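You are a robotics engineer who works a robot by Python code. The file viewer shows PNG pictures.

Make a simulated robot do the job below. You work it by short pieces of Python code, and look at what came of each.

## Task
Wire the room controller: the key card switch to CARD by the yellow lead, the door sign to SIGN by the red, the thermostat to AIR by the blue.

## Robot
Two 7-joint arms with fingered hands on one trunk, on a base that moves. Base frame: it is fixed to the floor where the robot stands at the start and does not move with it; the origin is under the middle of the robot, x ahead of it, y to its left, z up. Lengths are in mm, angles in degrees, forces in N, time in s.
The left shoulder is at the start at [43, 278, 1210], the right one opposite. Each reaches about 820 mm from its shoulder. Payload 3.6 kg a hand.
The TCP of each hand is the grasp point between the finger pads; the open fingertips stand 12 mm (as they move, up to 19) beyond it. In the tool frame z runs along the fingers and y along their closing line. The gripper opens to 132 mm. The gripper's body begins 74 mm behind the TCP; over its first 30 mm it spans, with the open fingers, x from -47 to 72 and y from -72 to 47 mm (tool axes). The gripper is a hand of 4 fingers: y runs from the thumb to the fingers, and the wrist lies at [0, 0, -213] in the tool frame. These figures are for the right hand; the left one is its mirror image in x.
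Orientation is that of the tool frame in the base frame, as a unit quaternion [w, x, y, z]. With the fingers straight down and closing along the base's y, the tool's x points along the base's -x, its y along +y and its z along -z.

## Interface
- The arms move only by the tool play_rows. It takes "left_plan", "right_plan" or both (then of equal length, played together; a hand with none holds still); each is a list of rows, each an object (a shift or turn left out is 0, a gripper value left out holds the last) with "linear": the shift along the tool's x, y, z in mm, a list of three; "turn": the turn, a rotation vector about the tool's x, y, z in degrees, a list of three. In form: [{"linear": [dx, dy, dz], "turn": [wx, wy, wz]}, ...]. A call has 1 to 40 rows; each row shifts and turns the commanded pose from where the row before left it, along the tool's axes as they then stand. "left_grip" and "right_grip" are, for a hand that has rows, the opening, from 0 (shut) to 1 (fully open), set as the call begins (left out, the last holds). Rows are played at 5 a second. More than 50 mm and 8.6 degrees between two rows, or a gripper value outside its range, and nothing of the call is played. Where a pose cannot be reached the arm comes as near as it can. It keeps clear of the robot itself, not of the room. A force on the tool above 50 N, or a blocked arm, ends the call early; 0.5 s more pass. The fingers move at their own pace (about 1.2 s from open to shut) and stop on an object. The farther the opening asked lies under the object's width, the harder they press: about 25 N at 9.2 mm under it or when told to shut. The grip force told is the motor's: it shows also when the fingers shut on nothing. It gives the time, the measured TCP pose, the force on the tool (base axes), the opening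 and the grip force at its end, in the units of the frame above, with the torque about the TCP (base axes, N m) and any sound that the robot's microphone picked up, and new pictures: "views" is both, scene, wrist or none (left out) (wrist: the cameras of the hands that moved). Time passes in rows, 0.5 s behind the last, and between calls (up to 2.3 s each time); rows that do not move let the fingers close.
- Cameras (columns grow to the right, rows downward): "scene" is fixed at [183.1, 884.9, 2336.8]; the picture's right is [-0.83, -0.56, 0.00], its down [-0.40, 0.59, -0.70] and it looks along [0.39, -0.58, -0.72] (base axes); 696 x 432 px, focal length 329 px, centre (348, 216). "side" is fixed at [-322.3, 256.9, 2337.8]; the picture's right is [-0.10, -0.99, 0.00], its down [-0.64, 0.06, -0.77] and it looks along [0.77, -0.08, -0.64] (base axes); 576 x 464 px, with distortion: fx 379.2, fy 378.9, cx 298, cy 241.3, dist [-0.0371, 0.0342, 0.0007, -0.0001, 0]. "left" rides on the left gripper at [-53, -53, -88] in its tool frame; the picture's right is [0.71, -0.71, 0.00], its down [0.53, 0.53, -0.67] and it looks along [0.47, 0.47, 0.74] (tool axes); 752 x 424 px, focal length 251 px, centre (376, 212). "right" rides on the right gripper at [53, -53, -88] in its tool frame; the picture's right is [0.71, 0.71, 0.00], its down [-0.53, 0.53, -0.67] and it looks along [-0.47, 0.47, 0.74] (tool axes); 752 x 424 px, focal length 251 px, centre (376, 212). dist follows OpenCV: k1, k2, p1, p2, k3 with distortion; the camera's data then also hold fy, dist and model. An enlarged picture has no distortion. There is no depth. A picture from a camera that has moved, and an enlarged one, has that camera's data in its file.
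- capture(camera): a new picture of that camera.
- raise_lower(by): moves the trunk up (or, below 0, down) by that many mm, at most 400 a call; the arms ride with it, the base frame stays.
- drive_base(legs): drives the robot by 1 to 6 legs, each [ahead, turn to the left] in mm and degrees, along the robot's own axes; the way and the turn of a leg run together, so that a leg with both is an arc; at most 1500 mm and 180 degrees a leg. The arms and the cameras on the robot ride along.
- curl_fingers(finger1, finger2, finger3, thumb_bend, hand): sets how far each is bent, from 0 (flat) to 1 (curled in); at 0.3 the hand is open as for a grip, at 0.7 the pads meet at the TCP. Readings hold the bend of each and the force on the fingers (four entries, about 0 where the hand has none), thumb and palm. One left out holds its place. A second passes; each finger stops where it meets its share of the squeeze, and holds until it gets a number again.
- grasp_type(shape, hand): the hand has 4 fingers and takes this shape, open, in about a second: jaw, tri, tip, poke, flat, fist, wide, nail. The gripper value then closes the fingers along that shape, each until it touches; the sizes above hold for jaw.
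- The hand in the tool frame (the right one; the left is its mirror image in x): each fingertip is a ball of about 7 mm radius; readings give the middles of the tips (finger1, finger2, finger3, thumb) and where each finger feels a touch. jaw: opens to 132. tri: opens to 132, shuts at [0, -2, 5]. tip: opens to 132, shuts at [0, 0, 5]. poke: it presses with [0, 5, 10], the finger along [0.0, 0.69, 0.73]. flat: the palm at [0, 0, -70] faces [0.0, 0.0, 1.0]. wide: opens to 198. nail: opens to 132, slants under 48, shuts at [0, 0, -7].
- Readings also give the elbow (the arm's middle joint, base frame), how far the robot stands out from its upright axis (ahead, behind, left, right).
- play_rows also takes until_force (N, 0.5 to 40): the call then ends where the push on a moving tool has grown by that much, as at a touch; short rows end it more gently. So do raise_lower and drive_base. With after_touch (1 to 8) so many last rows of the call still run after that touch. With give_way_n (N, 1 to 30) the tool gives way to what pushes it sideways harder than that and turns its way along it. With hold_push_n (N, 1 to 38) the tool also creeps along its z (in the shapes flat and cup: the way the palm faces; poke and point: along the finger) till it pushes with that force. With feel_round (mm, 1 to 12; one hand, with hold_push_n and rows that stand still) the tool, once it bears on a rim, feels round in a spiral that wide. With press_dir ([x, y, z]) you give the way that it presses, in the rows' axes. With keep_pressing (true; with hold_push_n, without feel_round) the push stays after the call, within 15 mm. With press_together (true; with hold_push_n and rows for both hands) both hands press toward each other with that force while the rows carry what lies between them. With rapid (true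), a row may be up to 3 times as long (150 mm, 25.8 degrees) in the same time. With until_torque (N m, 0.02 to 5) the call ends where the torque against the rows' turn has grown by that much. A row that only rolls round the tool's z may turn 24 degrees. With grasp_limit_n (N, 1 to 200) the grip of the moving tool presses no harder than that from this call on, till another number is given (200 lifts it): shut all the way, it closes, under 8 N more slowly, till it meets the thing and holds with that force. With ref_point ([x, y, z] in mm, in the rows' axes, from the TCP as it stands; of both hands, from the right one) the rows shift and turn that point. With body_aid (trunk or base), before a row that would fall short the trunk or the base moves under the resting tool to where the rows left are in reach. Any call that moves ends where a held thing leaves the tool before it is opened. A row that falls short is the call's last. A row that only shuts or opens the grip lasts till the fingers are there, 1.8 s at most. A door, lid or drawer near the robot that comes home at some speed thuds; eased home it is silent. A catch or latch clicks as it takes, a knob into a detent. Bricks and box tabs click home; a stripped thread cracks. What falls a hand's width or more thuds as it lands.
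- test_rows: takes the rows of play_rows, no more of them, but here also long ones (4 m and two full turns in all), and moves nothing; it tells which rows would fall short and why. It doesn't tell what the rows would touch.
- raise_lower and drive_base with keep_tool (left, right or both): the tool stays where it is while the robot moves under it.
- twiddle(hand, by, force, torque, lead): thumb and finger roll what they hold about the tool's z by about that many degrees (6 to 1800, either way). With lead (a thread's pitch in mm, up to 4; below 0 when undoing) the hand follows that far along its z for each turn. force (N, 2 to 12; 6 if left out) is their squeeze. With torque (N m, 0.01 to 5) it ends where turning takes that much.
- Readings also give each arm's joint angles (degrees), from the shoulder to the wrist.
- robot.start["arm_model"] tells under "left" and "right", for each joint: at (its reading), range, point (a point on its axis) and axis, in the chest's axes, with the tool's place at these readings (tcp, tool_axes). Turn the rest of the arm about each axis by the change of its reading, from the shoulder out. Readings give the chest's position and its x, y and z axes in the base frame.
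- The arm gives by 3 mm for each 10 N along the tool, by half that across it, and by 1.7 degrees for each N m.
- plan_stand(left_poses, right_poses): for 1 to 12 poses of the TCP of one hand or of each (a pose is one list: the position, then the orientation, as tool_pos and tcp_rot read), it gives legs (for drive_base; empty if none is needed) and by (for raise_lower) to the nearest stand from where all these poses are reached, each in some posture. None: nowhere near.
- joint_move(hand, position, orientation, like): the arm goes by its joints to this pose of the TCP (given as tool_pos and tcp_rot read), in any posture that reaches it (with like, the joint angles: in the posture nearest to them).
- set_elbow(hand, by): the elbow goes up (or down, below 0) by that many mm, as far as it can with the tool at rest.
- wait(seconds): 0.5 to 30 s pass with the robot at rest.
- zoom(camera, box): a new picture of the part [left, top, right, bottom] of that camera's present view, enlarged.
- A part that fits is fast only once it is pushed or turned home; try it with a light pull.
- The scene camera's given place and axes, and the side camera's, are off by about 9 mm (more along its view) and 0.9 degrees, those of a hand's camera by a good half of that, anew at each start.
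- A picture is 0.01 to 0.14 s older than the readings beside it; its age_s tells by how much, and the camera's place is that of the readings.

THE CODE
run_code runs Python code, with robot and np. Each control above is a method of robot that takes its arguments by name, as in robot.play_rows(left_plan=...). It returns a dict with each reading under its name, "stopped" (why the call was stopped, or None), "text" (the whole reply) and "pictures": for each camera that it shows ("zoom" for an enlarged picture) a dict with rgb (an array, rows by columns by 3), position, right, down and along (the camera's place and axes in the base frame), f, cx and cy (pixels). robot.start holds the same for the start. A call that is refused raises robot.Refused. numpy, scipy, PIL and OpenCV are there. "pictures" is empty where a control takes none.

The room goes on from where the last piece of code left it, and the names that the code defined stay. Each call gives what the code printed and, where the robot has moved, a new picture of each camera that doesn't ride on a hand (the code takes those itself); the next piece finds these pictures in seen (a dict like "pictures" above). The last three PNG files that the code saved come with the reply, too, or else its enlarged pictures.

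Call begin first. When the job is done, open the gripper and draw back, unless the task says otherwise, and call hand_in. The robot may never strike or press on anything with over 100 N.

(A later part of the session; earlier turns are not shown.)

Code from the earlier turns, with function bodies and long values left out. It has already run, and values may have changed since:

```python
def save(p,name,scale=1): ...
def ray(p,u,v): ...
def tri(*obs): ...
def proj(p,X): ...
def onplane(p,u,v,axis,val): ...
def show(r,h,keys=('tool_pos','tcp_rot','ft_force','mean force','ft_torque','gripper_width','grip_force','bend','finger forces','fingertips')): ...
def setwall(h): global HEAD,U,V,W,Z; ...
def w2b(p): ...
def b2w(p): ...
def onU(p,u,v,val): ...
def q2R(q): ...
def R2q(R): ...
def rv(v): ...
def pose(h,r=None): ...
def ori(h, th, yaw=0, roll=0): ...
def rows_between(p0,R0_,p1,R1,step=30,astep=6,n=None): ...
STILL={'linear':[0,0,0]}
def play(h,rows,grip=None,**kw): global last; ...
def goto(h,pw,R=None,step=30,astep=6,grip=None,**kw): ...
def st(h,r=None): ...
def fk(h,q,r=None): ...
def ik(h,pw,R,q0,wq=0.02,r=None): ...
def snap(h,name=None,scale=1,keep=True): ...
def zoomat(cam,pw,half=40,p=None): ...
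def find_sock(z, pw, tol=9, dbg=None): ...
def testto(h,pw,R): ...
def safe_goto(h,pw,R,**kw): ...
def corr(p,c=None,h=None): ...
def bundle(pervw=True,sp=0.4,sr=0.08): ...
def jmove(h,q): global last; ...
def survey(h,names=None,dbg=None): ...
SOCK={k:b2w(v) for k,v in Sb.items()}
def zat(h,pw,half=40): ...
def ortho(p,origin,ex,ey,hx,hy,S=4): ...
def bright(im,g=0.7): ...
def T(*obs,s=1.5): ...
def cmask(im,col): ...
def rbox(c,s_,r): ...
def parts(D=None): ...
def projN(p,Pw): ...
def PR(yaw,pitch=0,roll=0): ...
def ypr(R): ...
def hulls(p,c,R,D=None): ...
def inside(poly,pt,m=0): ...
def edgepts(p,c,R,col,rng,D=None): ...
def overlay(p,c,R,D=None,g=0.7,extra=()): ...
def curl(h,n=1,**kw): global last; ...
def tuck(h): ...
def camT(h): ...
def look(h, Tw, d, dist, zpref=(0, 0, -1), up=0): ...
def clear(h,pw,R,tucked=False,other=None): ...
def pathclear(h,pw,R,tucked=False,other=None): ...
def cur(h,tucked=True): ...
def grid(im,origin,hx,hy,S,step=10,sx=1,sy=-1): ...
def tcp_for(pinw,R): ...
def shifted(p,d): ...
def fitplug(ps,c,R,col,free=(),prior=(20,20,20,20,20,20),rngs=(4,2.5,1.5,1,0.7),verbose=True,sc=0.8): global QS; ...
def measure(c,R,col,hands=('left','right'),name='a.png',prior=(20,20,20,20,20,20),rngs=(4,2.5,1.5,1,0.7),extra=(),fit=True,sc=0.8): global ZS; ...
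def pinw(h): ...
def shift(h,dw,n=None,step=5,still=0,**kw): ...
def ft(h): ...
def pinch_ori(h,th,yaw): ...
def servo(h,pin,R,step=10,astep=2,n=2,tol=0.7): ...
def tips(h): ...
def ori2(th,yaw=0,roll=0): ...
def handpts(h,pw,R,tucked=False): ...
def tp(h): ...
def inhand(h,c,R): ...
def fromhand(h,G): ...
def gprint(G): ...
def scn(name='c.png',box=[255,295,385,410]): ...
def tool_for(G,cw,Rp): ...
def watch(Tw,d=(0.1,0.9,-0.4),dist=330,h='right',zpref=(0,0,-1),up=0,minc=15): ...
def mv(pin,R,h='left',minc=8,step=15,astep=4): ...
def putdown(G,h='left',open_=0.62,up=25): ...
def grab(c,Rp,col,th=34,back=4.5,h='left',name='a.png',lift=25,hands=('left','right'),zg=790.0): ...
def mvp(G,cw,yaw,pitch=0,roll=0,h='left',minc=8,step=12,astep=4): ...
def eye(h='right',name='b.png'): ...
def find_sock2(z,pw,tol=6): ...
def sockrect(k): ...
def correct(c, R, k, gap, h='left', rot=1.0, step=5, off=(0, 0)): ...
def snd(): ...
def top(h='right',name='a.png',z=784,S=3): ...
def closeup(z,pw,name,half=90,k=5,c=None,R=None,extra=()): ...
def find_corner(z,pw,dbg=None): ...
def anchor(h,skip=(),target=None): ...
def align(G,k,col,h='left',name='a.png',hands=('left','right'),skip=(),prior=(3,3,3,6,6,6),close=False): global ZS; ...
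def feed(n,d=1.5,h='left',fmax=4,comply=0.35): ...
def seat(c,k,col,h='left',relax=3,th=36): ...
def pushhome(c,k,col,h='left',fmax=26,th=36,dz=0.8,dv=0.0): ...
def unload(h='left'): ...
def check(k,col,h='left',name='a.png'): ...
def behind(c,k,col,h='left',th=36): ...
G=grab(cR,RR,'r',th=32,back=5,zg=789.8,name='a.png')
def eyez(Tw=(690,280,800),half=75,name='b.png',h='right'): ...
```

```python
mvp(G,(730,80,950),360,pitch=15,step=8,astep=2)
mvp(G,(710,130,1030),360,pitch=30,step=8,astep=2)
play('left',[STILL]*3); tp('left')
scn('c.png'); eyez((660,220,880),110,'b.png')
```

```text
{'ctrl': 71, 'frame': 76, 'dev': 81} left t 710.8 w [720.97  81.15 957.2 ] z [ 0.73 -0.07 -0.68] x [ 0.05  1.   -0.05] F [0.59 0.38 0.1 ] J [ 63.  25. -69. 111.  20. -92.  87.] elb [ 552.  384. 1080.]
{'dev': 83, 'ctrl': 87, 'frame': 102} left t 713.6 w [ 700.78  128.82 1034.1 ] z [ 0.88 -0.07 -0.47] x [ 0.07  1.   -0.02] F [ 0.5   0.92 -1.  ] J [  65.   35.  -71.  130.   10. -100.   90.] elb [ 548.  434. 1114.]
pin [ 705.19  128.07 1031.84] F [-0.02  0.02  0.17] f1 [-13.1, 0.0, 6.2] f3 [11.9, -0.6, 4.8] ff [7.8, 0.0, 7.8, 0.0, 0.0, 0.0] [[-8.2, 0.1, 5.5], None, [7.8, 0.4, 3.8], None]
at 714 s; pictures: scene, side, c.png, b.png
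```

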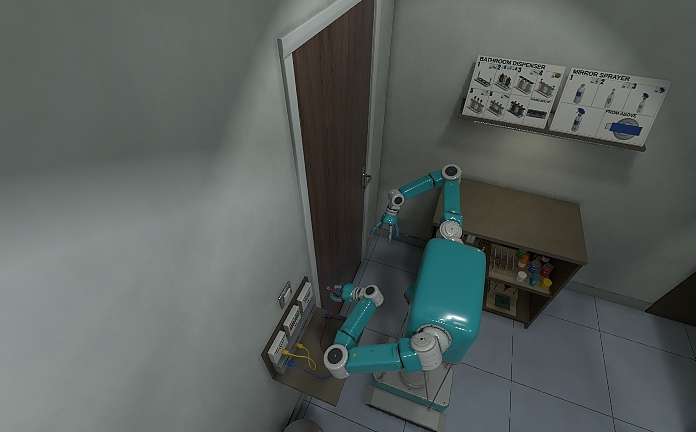

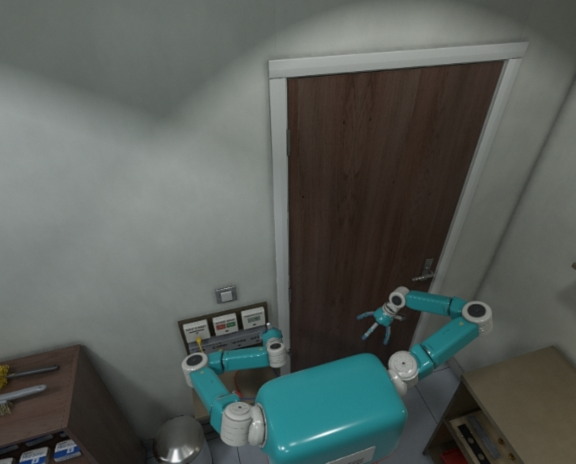

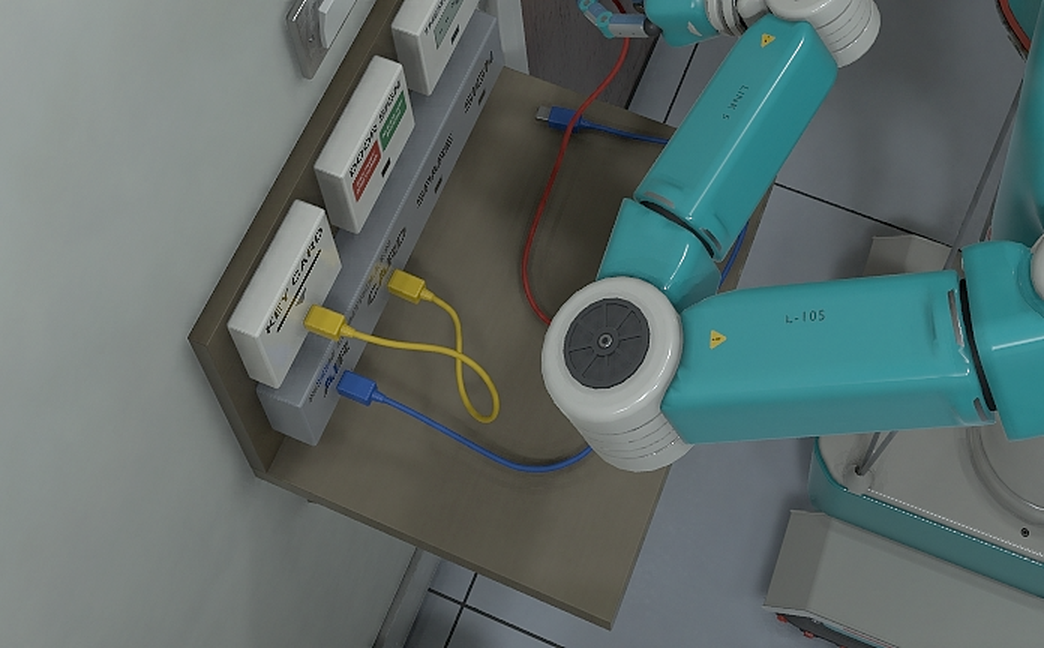

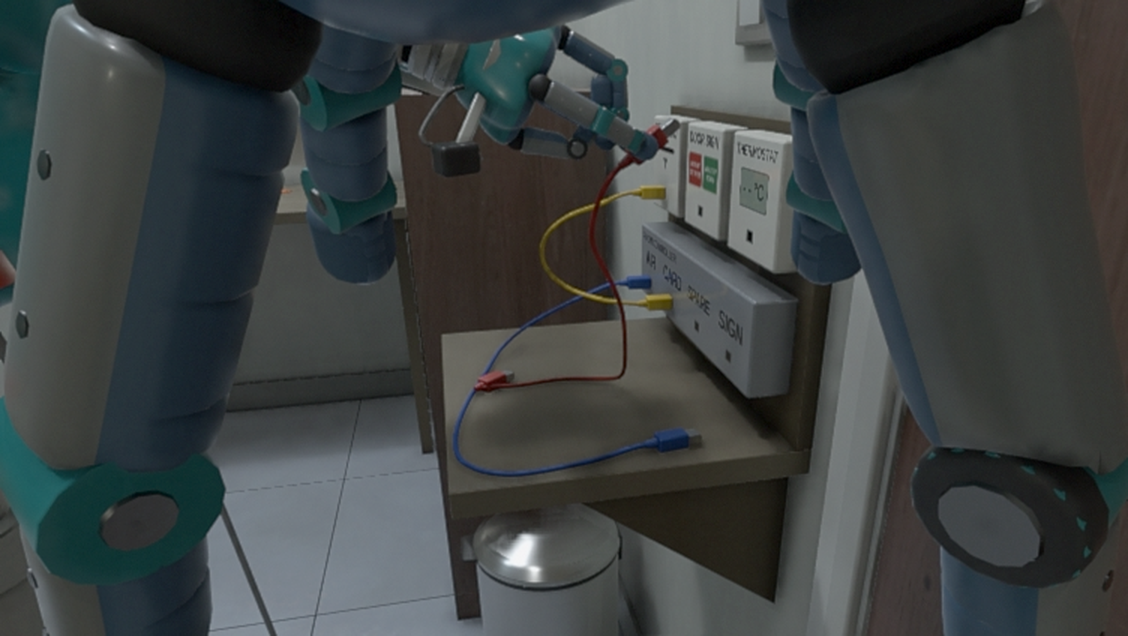

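```python
print([j['range'] for j in robot.start['arm_model']['left']['joints']] if 'joints' in robot.start['arm_model']['left'] else robot.start['arm_model']['left'].keys())
mvp(G,(680,30,1040),325,pitch=25,step=8,astep=2)
mvp(G,(600,-60,1030),295,pitch=25,step=8,astep=2)
play('left',[STILL]*3); tp('left')
scn('c.png'); eyez((660,220,880),110,'b.png')
```

```text
dict_keys(['at', 'range', 'point', 'axis', 'slides', 'tcp', 'tool_axes'])
{'dev': 100, 'board': 124, 'frame': 124} left t 718.9 w [ 674.17   36.34 1045.2 ] z [ 0.64 -0.54 -0.55] x [ 0.62  0.78 -0.04] F [ 0.87  0.73 -0.3 ] J [ 70.  38. -69. 128.  28. -68.  71.] elb [ 559.  438. 1145.]
{'dev': 126, 'frame': 137, 'board': 143} left t 722.5 w [ 596.82  -50.51 1035.2 ] z [ 0.29 -0.79 -0.55] x [ 0.93  0.37 -0.04] F [-0.14 -0.17  0.3 ] J [ 76.  33. -76. 123.  39. -45.  54.] elb [ 572.  402. 1163.]
pin [ 598.3   -54.24 1032.36] F [-0.07 -0.04 -0.02] f1 [-13.1, 0.0, 6.2] f3 [11.9, -0.6, 4.8] ff [7.9, 0.1, 7.8, 0.0, 0.0, 0.1] [[-8.4, 0.1, 6.8], None, [8.0, -0.1, 4.8], None]
at 723 s; pictures: scene, side, c.png, b.png
```

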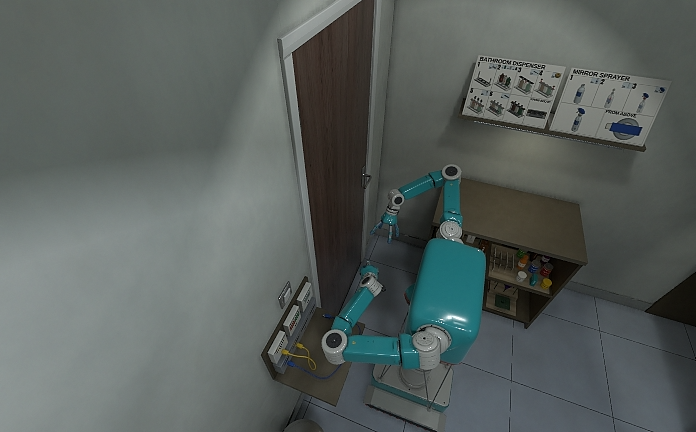

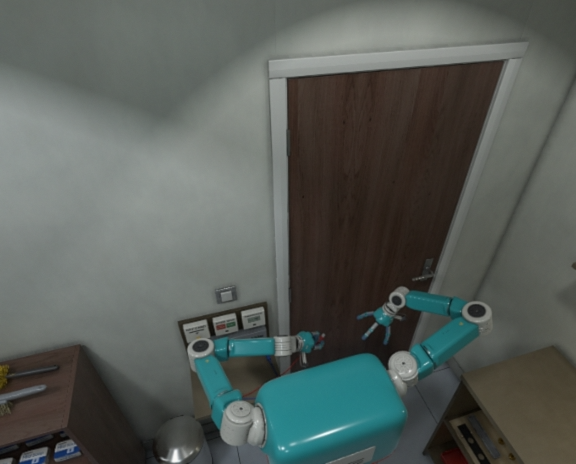

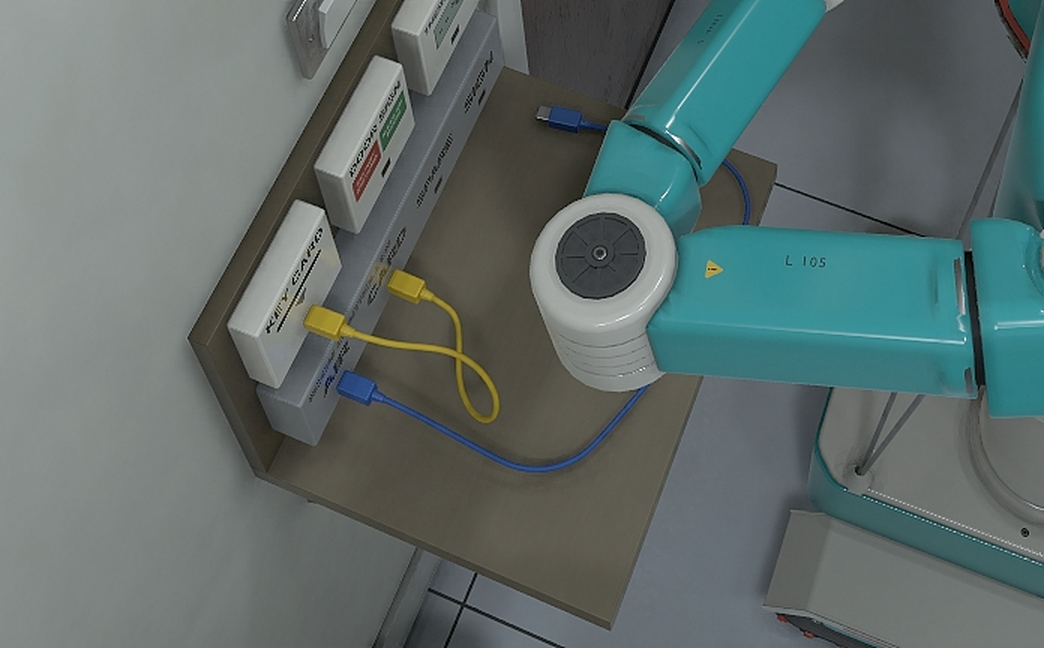

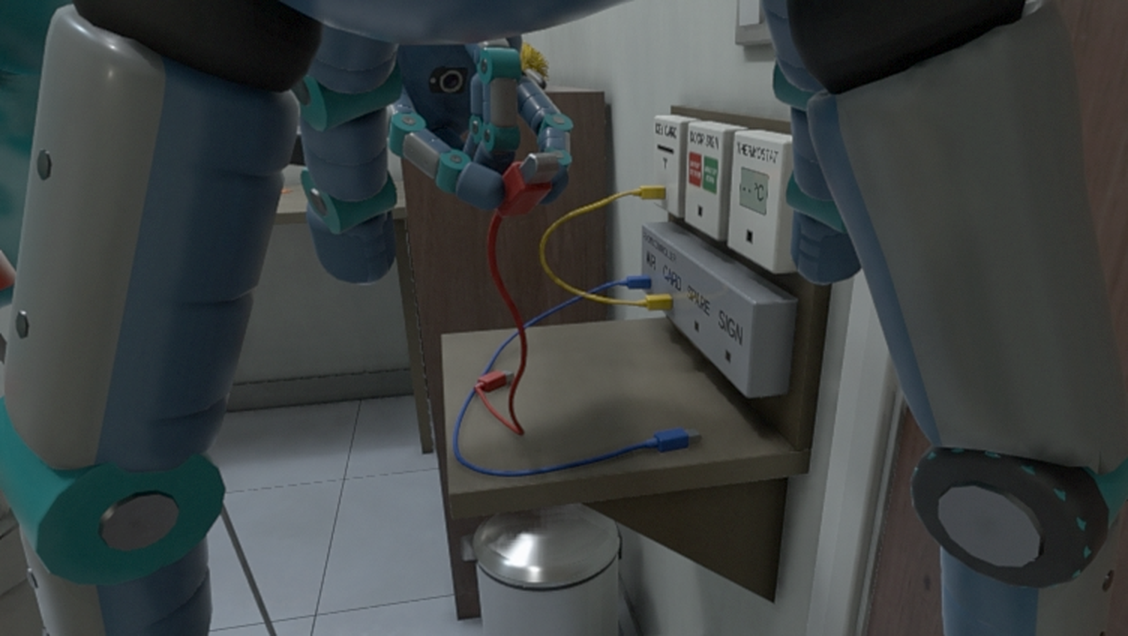

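```python
print(robot.start['arm_model']['left']['range'])
mvp(G,(560,-40,1025),290,pitch=25,step=8,astep=2)
mvp(G,(610,70,1050),300,pitch=30,step=8,astep=2)
play('left',[STILL]*2)
eyez((660,220,880),110,'a.png')
mvp(G,(700,140,1030),320,pitch=30,step=8,astep=2)
play('left',[STILL]*3); tp('left')
eyez((660,220,880),110,'b.png')
```

```text
[[-66.0, 170.0], [-23.0, 147.0], [-147.0, 147.0], [2.0, 144.0], [-164.0, 164.0], [-115.0, 115.0], [-172.0, 172.0]]
{'other': 154, 'frame': 192, 'wall': 207} left t 724.8 w [ 557.08  -31.18 1030.1 ] z [ 0.22 -0.81 -0.55] x [ 0.96  0.28 -0.03] F [0.85 0.13 0.2 ] J [ 74.  37. -77. 131.  37. -45.  52.] elb [ 567.  423. 1153.]
{'dev': 171, 'other': 172, 'frame': 189} left t 728.5 w [ 605.09   79.12 1052.3 ] z [ 0.38 -0.8  -0.47] x [ 0.9   0.44 -0.04] F [0.87 0.73 0.  ] J [ 67.  60. -72. 138.  36. -35.  52.] elb [ 498.  536. 1175.]
{'dev': 97, 'board': 119, 'switch': 128} left t 734.1 w [ 693.81  147.39 1033.6 ] z [ 0.63 -0.62 -0.47] x [ 0.69  0.72 -0.03] F [-0.59  0.13 -0.1 ] J [ 60.  63. -67. 132.  28. -42.  61.] elb [ 475.  557. 1161.]
pin [ 696.59  144.06 1031.14] F [ 0.02  0.26 -0.09] f1 [-13.1, 0.0, 6.2] f3 [11.9, -0.6, 4.8] ff [7.6, 0.0, 7.9, 0.0, 0.0, 0.0] [[-8.3, 0.0, 6.1], None, [8.3, -0.7, 5.5], None]
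at 735 s; pictures: scene, side, a.png, b.png
```

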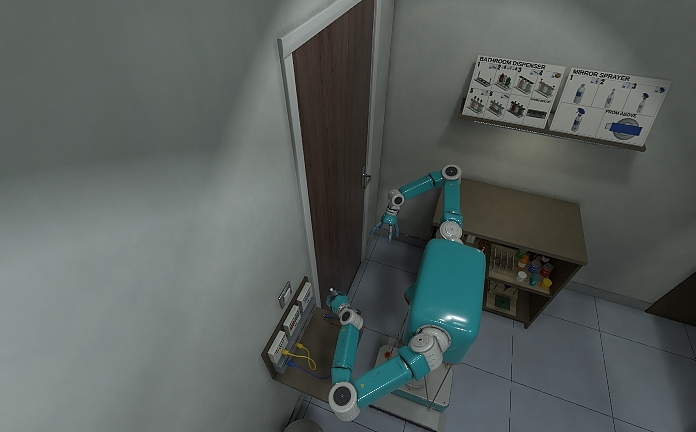

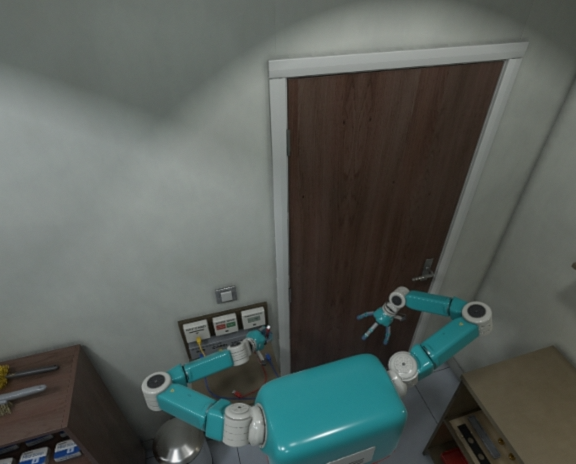

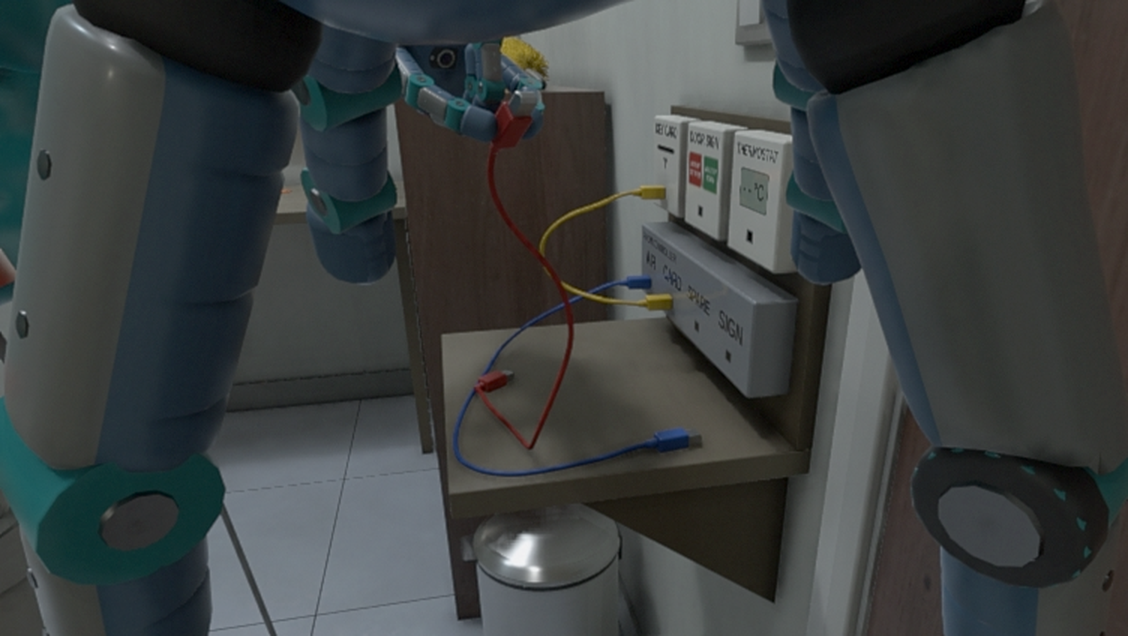

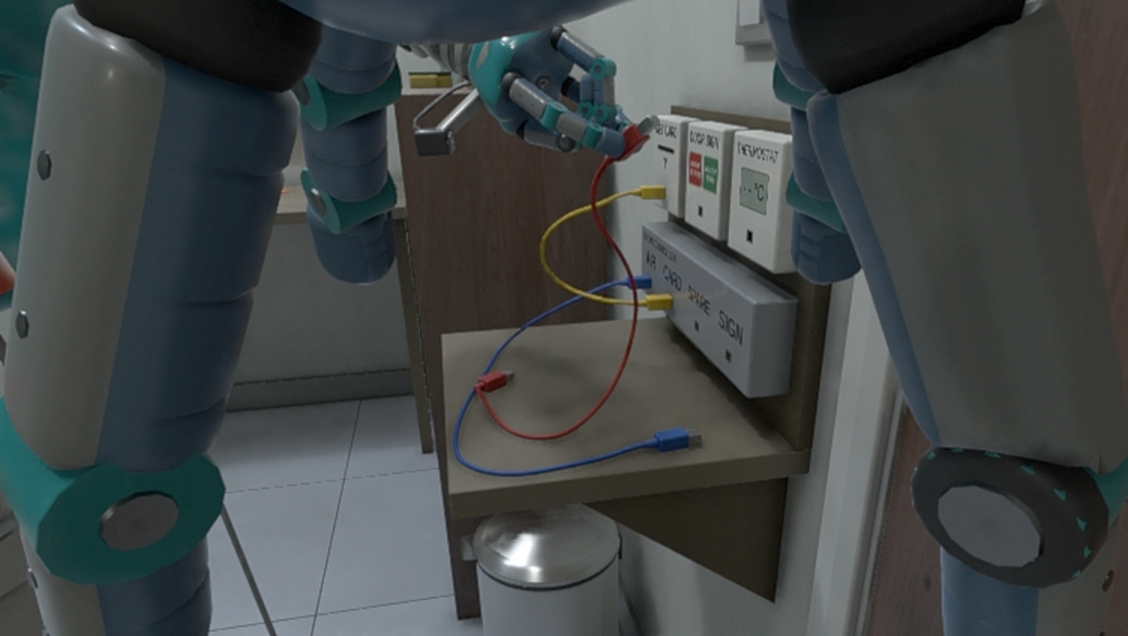

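```python
mvp(G,(745,150,960),345,pitch=15,step=8,astep=2)
play('left',[STILL]*2)
eyez((680,220,850),100,'a.png')
mvp(G,(745,170,900),360,pitch=0,step=8,astep=2)
play('left',[STILL]*3); tp('left')
eyez((680,220,850),100,'b.png'); scn('c.png')
```

```text
{'dev': 60, 'ctrl': 74, 'board': 83} left t 738.2 w [737.18 152.24 968.7 ] z [ 0.68 -0.25 -0.69] x [ 0.3   0.95 -0.04] F [ 0.74 -0.36 -0.1 ] J [ 62.  46. -68. 120.  30. -71.  73.] elb [ 526.  489. 1119.]
{'ctrl': 50, 'dev': 57, 'board': 80} left t 741.4 w [738.02 172.   909.1 ] z [ 0.53 -0.07 -0.85] x [ 0.04  1.   -0.06] F [-0.1  -0.49 -0.6 ] J [ 61.  40. -68. 109.  39. -79.  79.] elb [ 535.  460. 1107.]
pin [740.72 171.42 905.07] F [ 0.1   0.17 -0.04] f1 [-13.1, 0.0, 6.2] f3 [11.9, -0.6, 4.8] ff [7.6, 0.0, 7.9, 0.0, 0.0, 0.0] [[-8.1, -0.1, 6.7], None, [8.0, 0.5, 4.7], None]
at 743 s; pictures: scene, side, a.png, b.png, c.png
```

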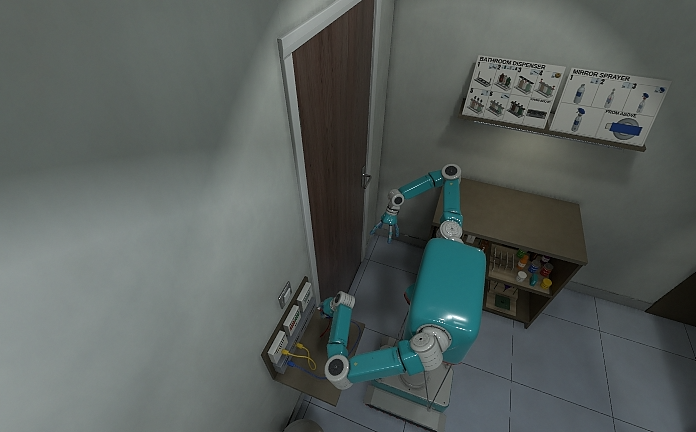

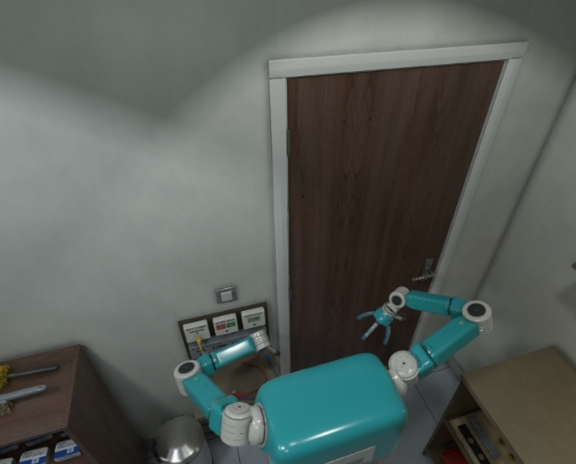

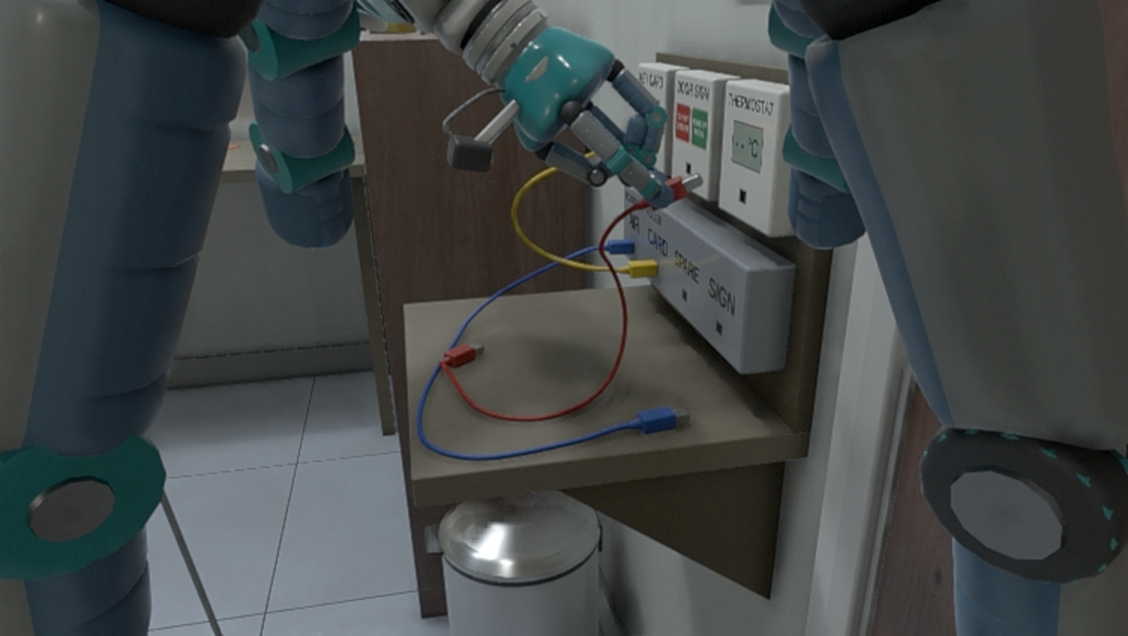

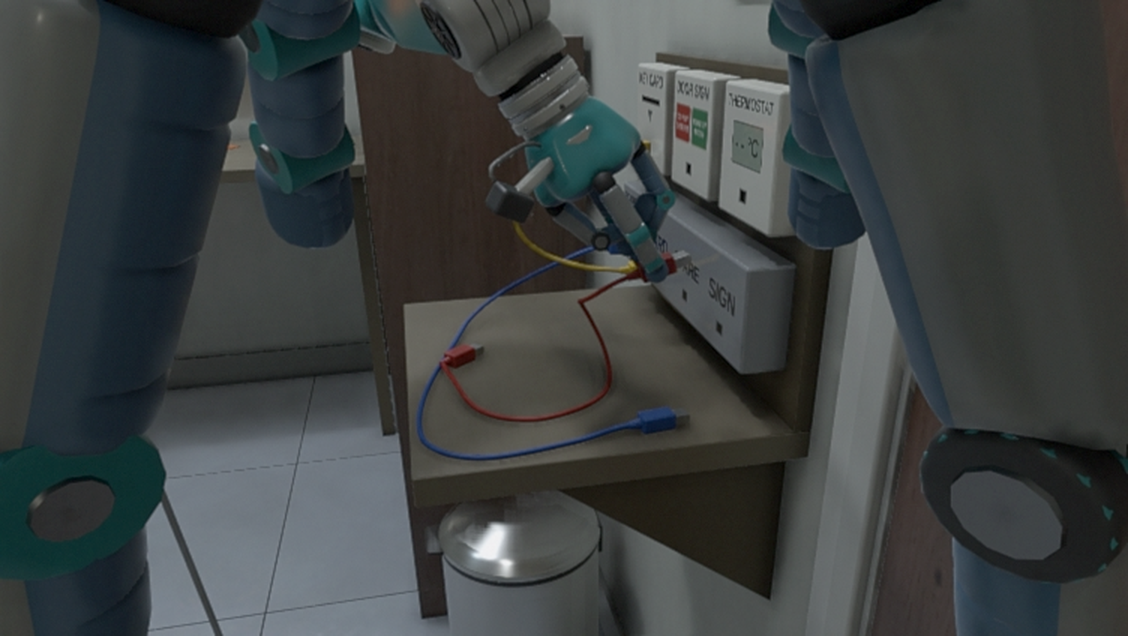

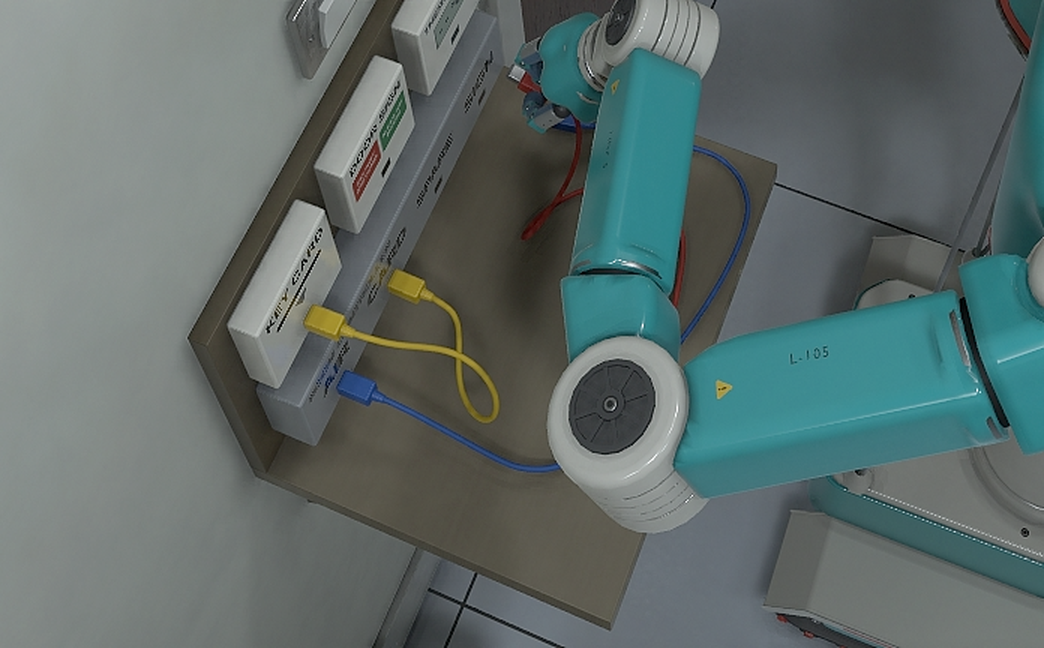

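```python
k='SIGN'
mvp(G,(SOCK[k][0]-58,SOCK[k][1],SOCK[k][2]),0,step=6)
watch((785,170,846),d=(0.3,0.88,-0.35),dist=320)
play('left',[STILL]*2)
c,R_,G=align(G,k,'r')
eye(name='b.png')
```

```text
{'ctrl': 45, 'dev': 58, 'shelf': 62} left t 748.5 w [737.38 170.4  855.3 ] z [ 0.52 -0.07 -0.85] x [ 0.04  1.   -0.06] F [ 0.53  0.09 -0.9 ] J [ 57.  37. -72. 104.  34. -74.  80.] elb [ 526.  455. 1078.]
watch [722.5   -2.64 913.39] {'frame': 39, 'other': 50, 'wall': 54}
right t 752.1 w [723.83  -4.02 910.7 ] z [ 0.15  0.43 -0.89] x [-0.87 -0.36 -0.32] F [-0.02  0.1  -0.28] J [  92.   41. -105.   96.   96.  -32.  -45.] elb [ 582. -323. 1245.]
 anchor left ['SIGN-corner 6.9 3.8'] [ 0.31 -0.42  0.45  0.01 -0.02 -0.02] res 0.02
 anchor right ['SIGN', 'SPARE', 'DOOR', 'THERMO'] [-0.55 -1.61  0.52 -0.08 -0.01  0.  ] res 0.2
plug c [745.07 168.89 847.27] ypr [-2.3  19.59  0.96] n [66, 45] res 0.1 sd [0.2  0.25 0.17 1.02 0.4  0.72] camshift [-0.23  0.23  0.33  0.12 -0.13 -0.19] {}
 tip - socket [-29.94  -2.62  10.13] ypr [-2.3  19.59  0.96]
in hand [-0.99  2.56 10.88] tilt 12.2 yaw 0.5 roll 4.3
at 758 s; pictures: scene, side, a.png, b.png
```

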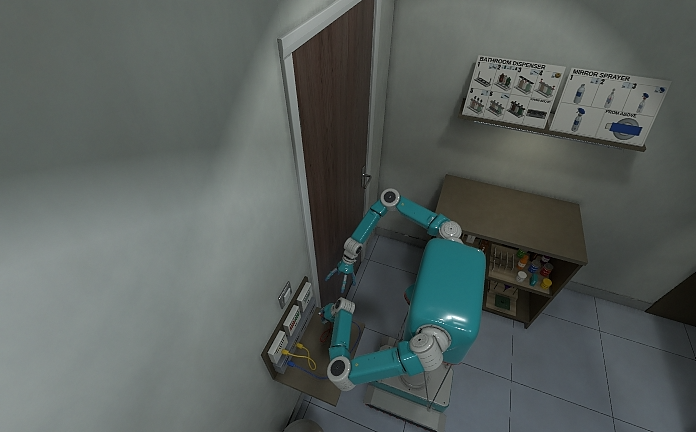

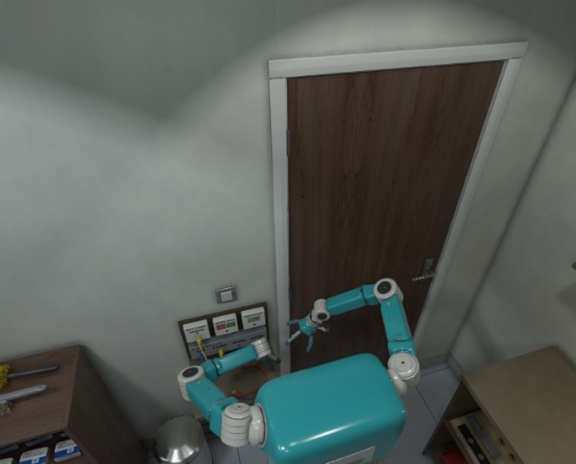

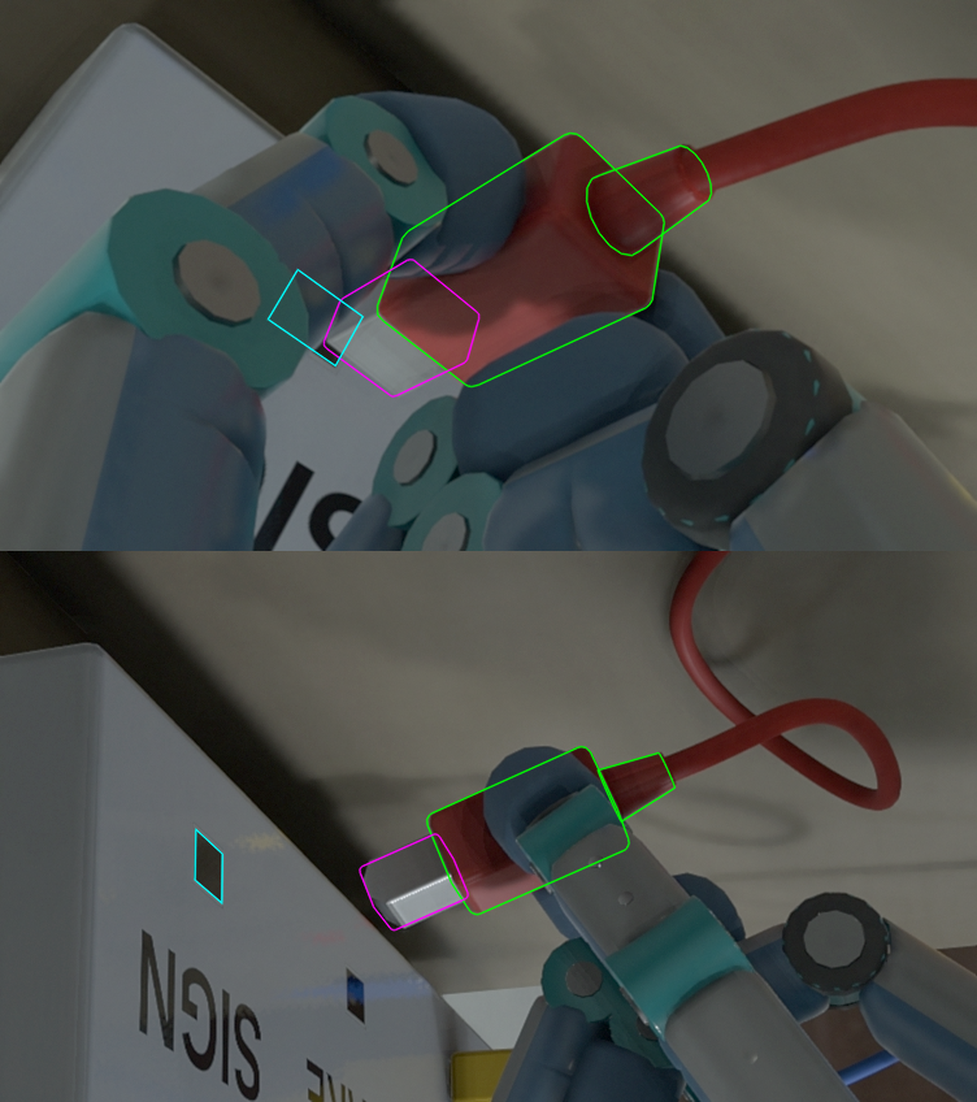

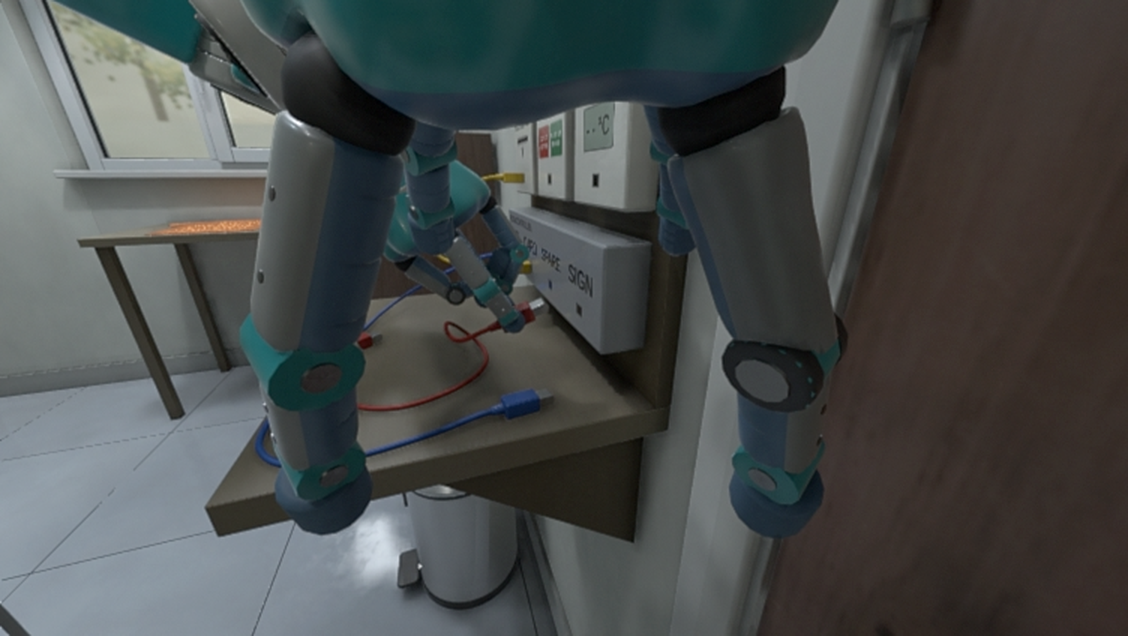

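```python
mv([742,190,825],ori2(36,0),step=5)
watch((700,220,790),d=(0.2,0.7,-0.68),dist=380,zpref=(0,-0.2,-1))
top(name='a.png'); eyez((700,220,800),75,'b.png'); scn('c.png')
```

```text
{'shelf': 38, 'ctrl': 44, 'other': 51} left t 761.4 w [738.54 190.19 828.3 ] z [ 0.59  0.01 -0.81] x [-0.    1.    0.01] F [ 0.64 -0.85 -0.3 ] J [ 54.  37. -75. 103.  25. -75.  83.] elb [ 517.  457. 1063.]
watch [645.14  40.16 963.1 ] {'other': 28, 'frame': 38, 'wall': 53}
right t 763.3 w [646.33  41.47 963.3 ] z [ 0.07  0.07 -1.  ] x [-0.85 -0.51 -0.1 ] F [ 0.02 -0.05  0.1 ] J [ 108.   27. -104.   99.  103.  -55.  -34.] elb [ 582. -226. 1314.]
at 763 s; pictures: scene, side, a.png, b.png, c.png
```

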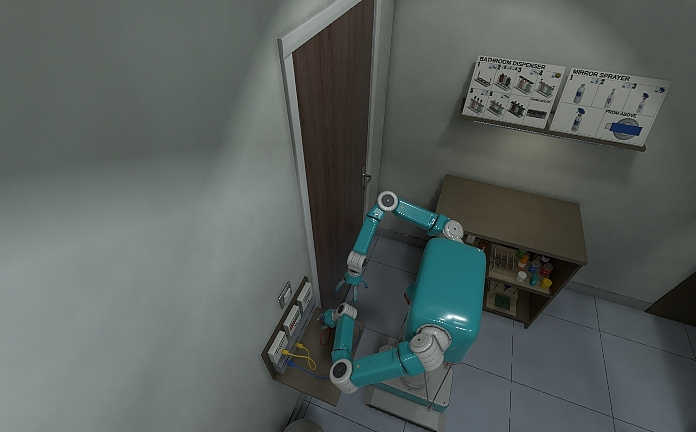

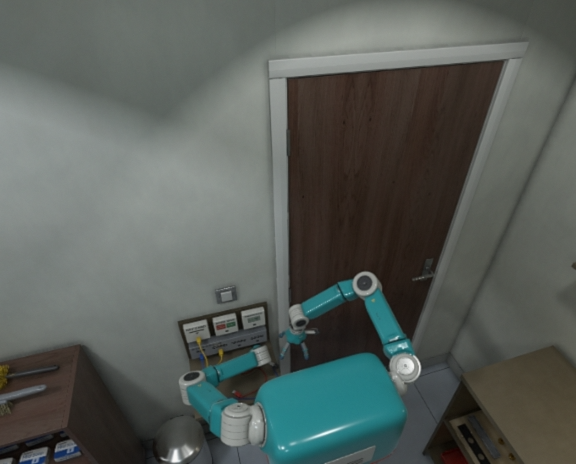

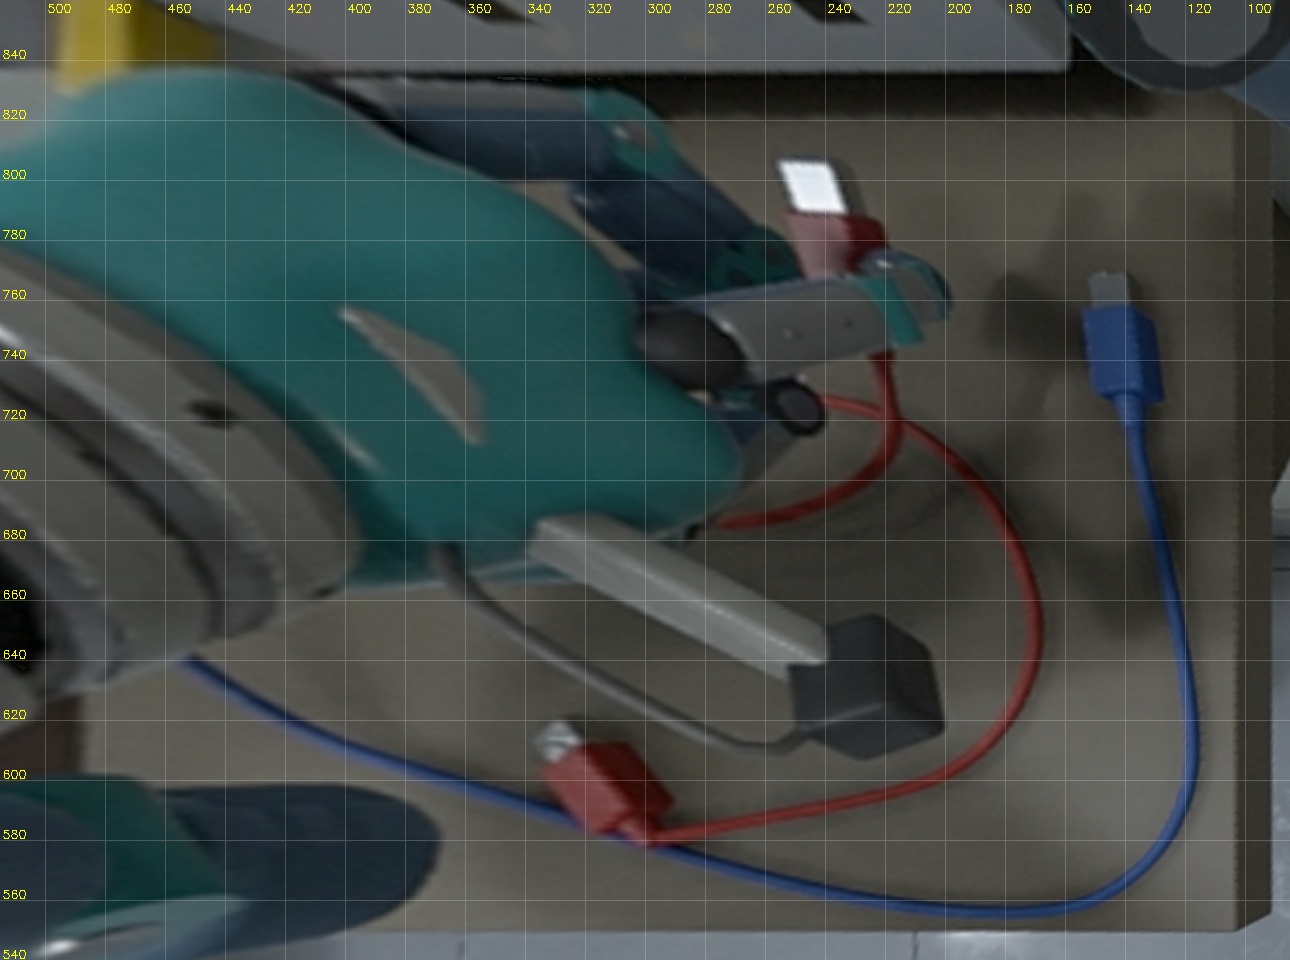

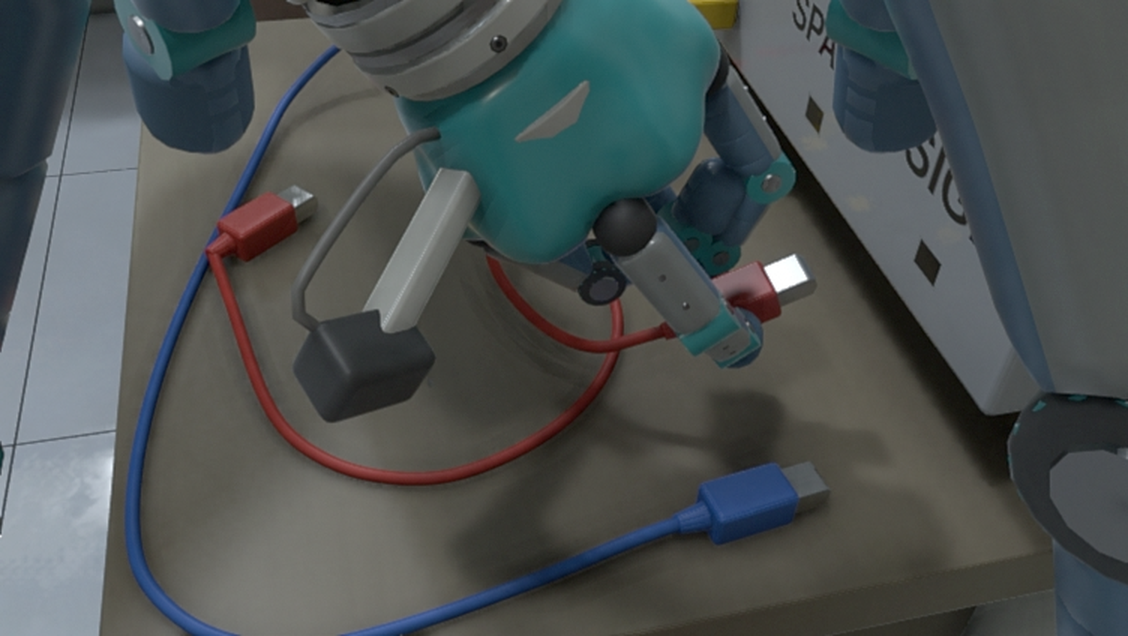

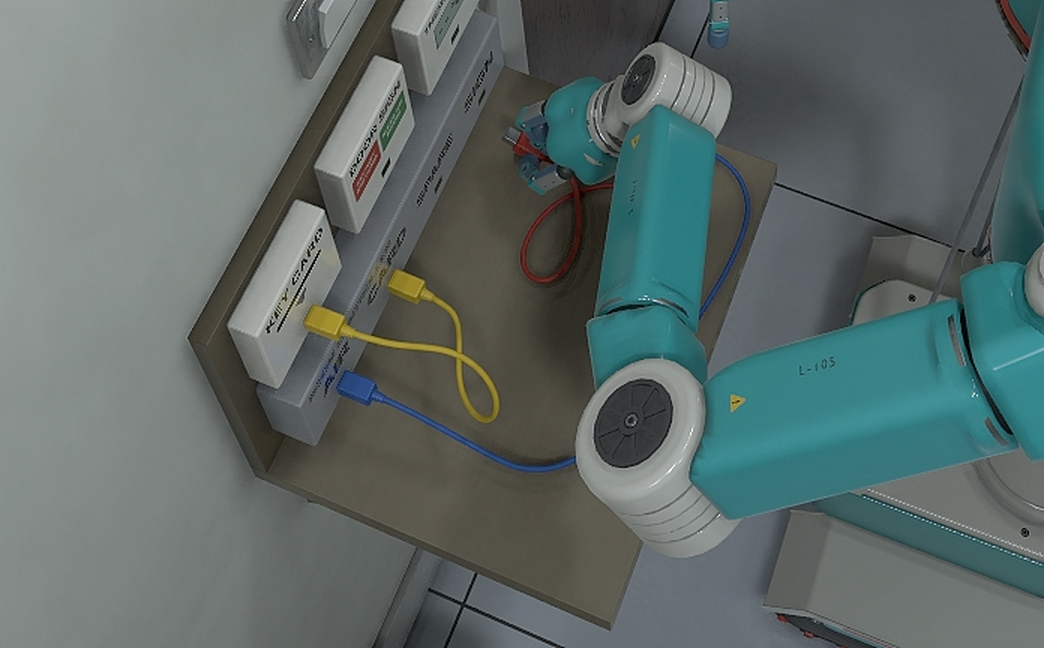

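```python
watch((740,190,795),d=(0.15,0.85,-0.5),dist=340)
c,R_=measure(*fromhand('left',G),'r',prior=(3,3,3,8,8,8)); G=inhand('left',c,R_); gprint(G)
mvp(G,(738,192,800),0,pitch=6,step=4,astep=2)
c,R_=putdown(G,up=18)
c,R_=measure(np.array([c[0],c[1],786]),PR(0),'r',prior=(9,9,1,3,3,20),rngs=(6,4,2.5,1.5,1,0.7))
eyez((720,200,800),75,'b.png')
```

```text
watch [704.05   6.14 901.65] {'other': 27, 'frame': 62, 'wall': 77}
right t 764.9 w [703.4    6.58 899.8 ] z [ 0.05  0.31 -0.95] x [-0.82 -0.53 -0.22] F [ 0.16 -0.05 -0.34] J [  93.   36. -103.   92.  100.  -43.  -54.] elb [ 587. -291. 1244.]
plug c [748.51 190.76 820.73] ypr [-6.41 25.33  3.68] n [79, 31] res 0.12 sd [0.61 0.75 0.61 1.16 0.56 0.64] camshift [-1.9   0.5  -0.14  1.8  -0.6   0.17] {}
in hand [ 0.41  3.58 12.04] tilt 10.3 yaw -5.5 roll 0.6
{'shelf': 18, 'other': 31, 'ctrl': 39} left t 768.3 w [731.54 191.89 811.6 ] z [ 0.28  0.   -0.96] x [-0.1   0.99 -0.02] F [0.02 0.1  0.2 ] J [ 56.  34. -69.  91.  48. -76.  74.] elb [ 527.  438. 1067.]
STOPPED stopped in row 6 (left hand): the force on the tool changed by as much as was asked; the commanded pose now lies on the row's line, as far along as the tool got
pin [734.   192.51 791.4 ] F [-0.67 -0.27  1.3 ] f1 [-12.6, -0.1, 6.1] f3 [11.9, -0.6, 4.8] ff [8.1, 0.1, 8.0, 0.0, 0.0, 0.0] [[-8.2, -0.7, 6.3], None, [8.2, 0.0, 5.8], None]
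pin [734.18 192.37 791.6 ] F [-0.05  0.05  0.27] f1 [-20.4, 0.4, 5.9] f3 [19.9, 0.1, 4.7] ff [0.1, 0.1, 0.1, 0.0, 0.0, 0.0] None
plug c [735.   202.54 783.75] ypr [24.95  8.99  0.1 ] n [3, 11] res 0.12 sd [1.24 2.15 0.89 2.96 2.56 6.36] camshift [ 1.02 -1.41 -0.45 -0.99  1.34  1.9 ] {}
at 777 s; pictures: scene, side, a.png, b.png
```

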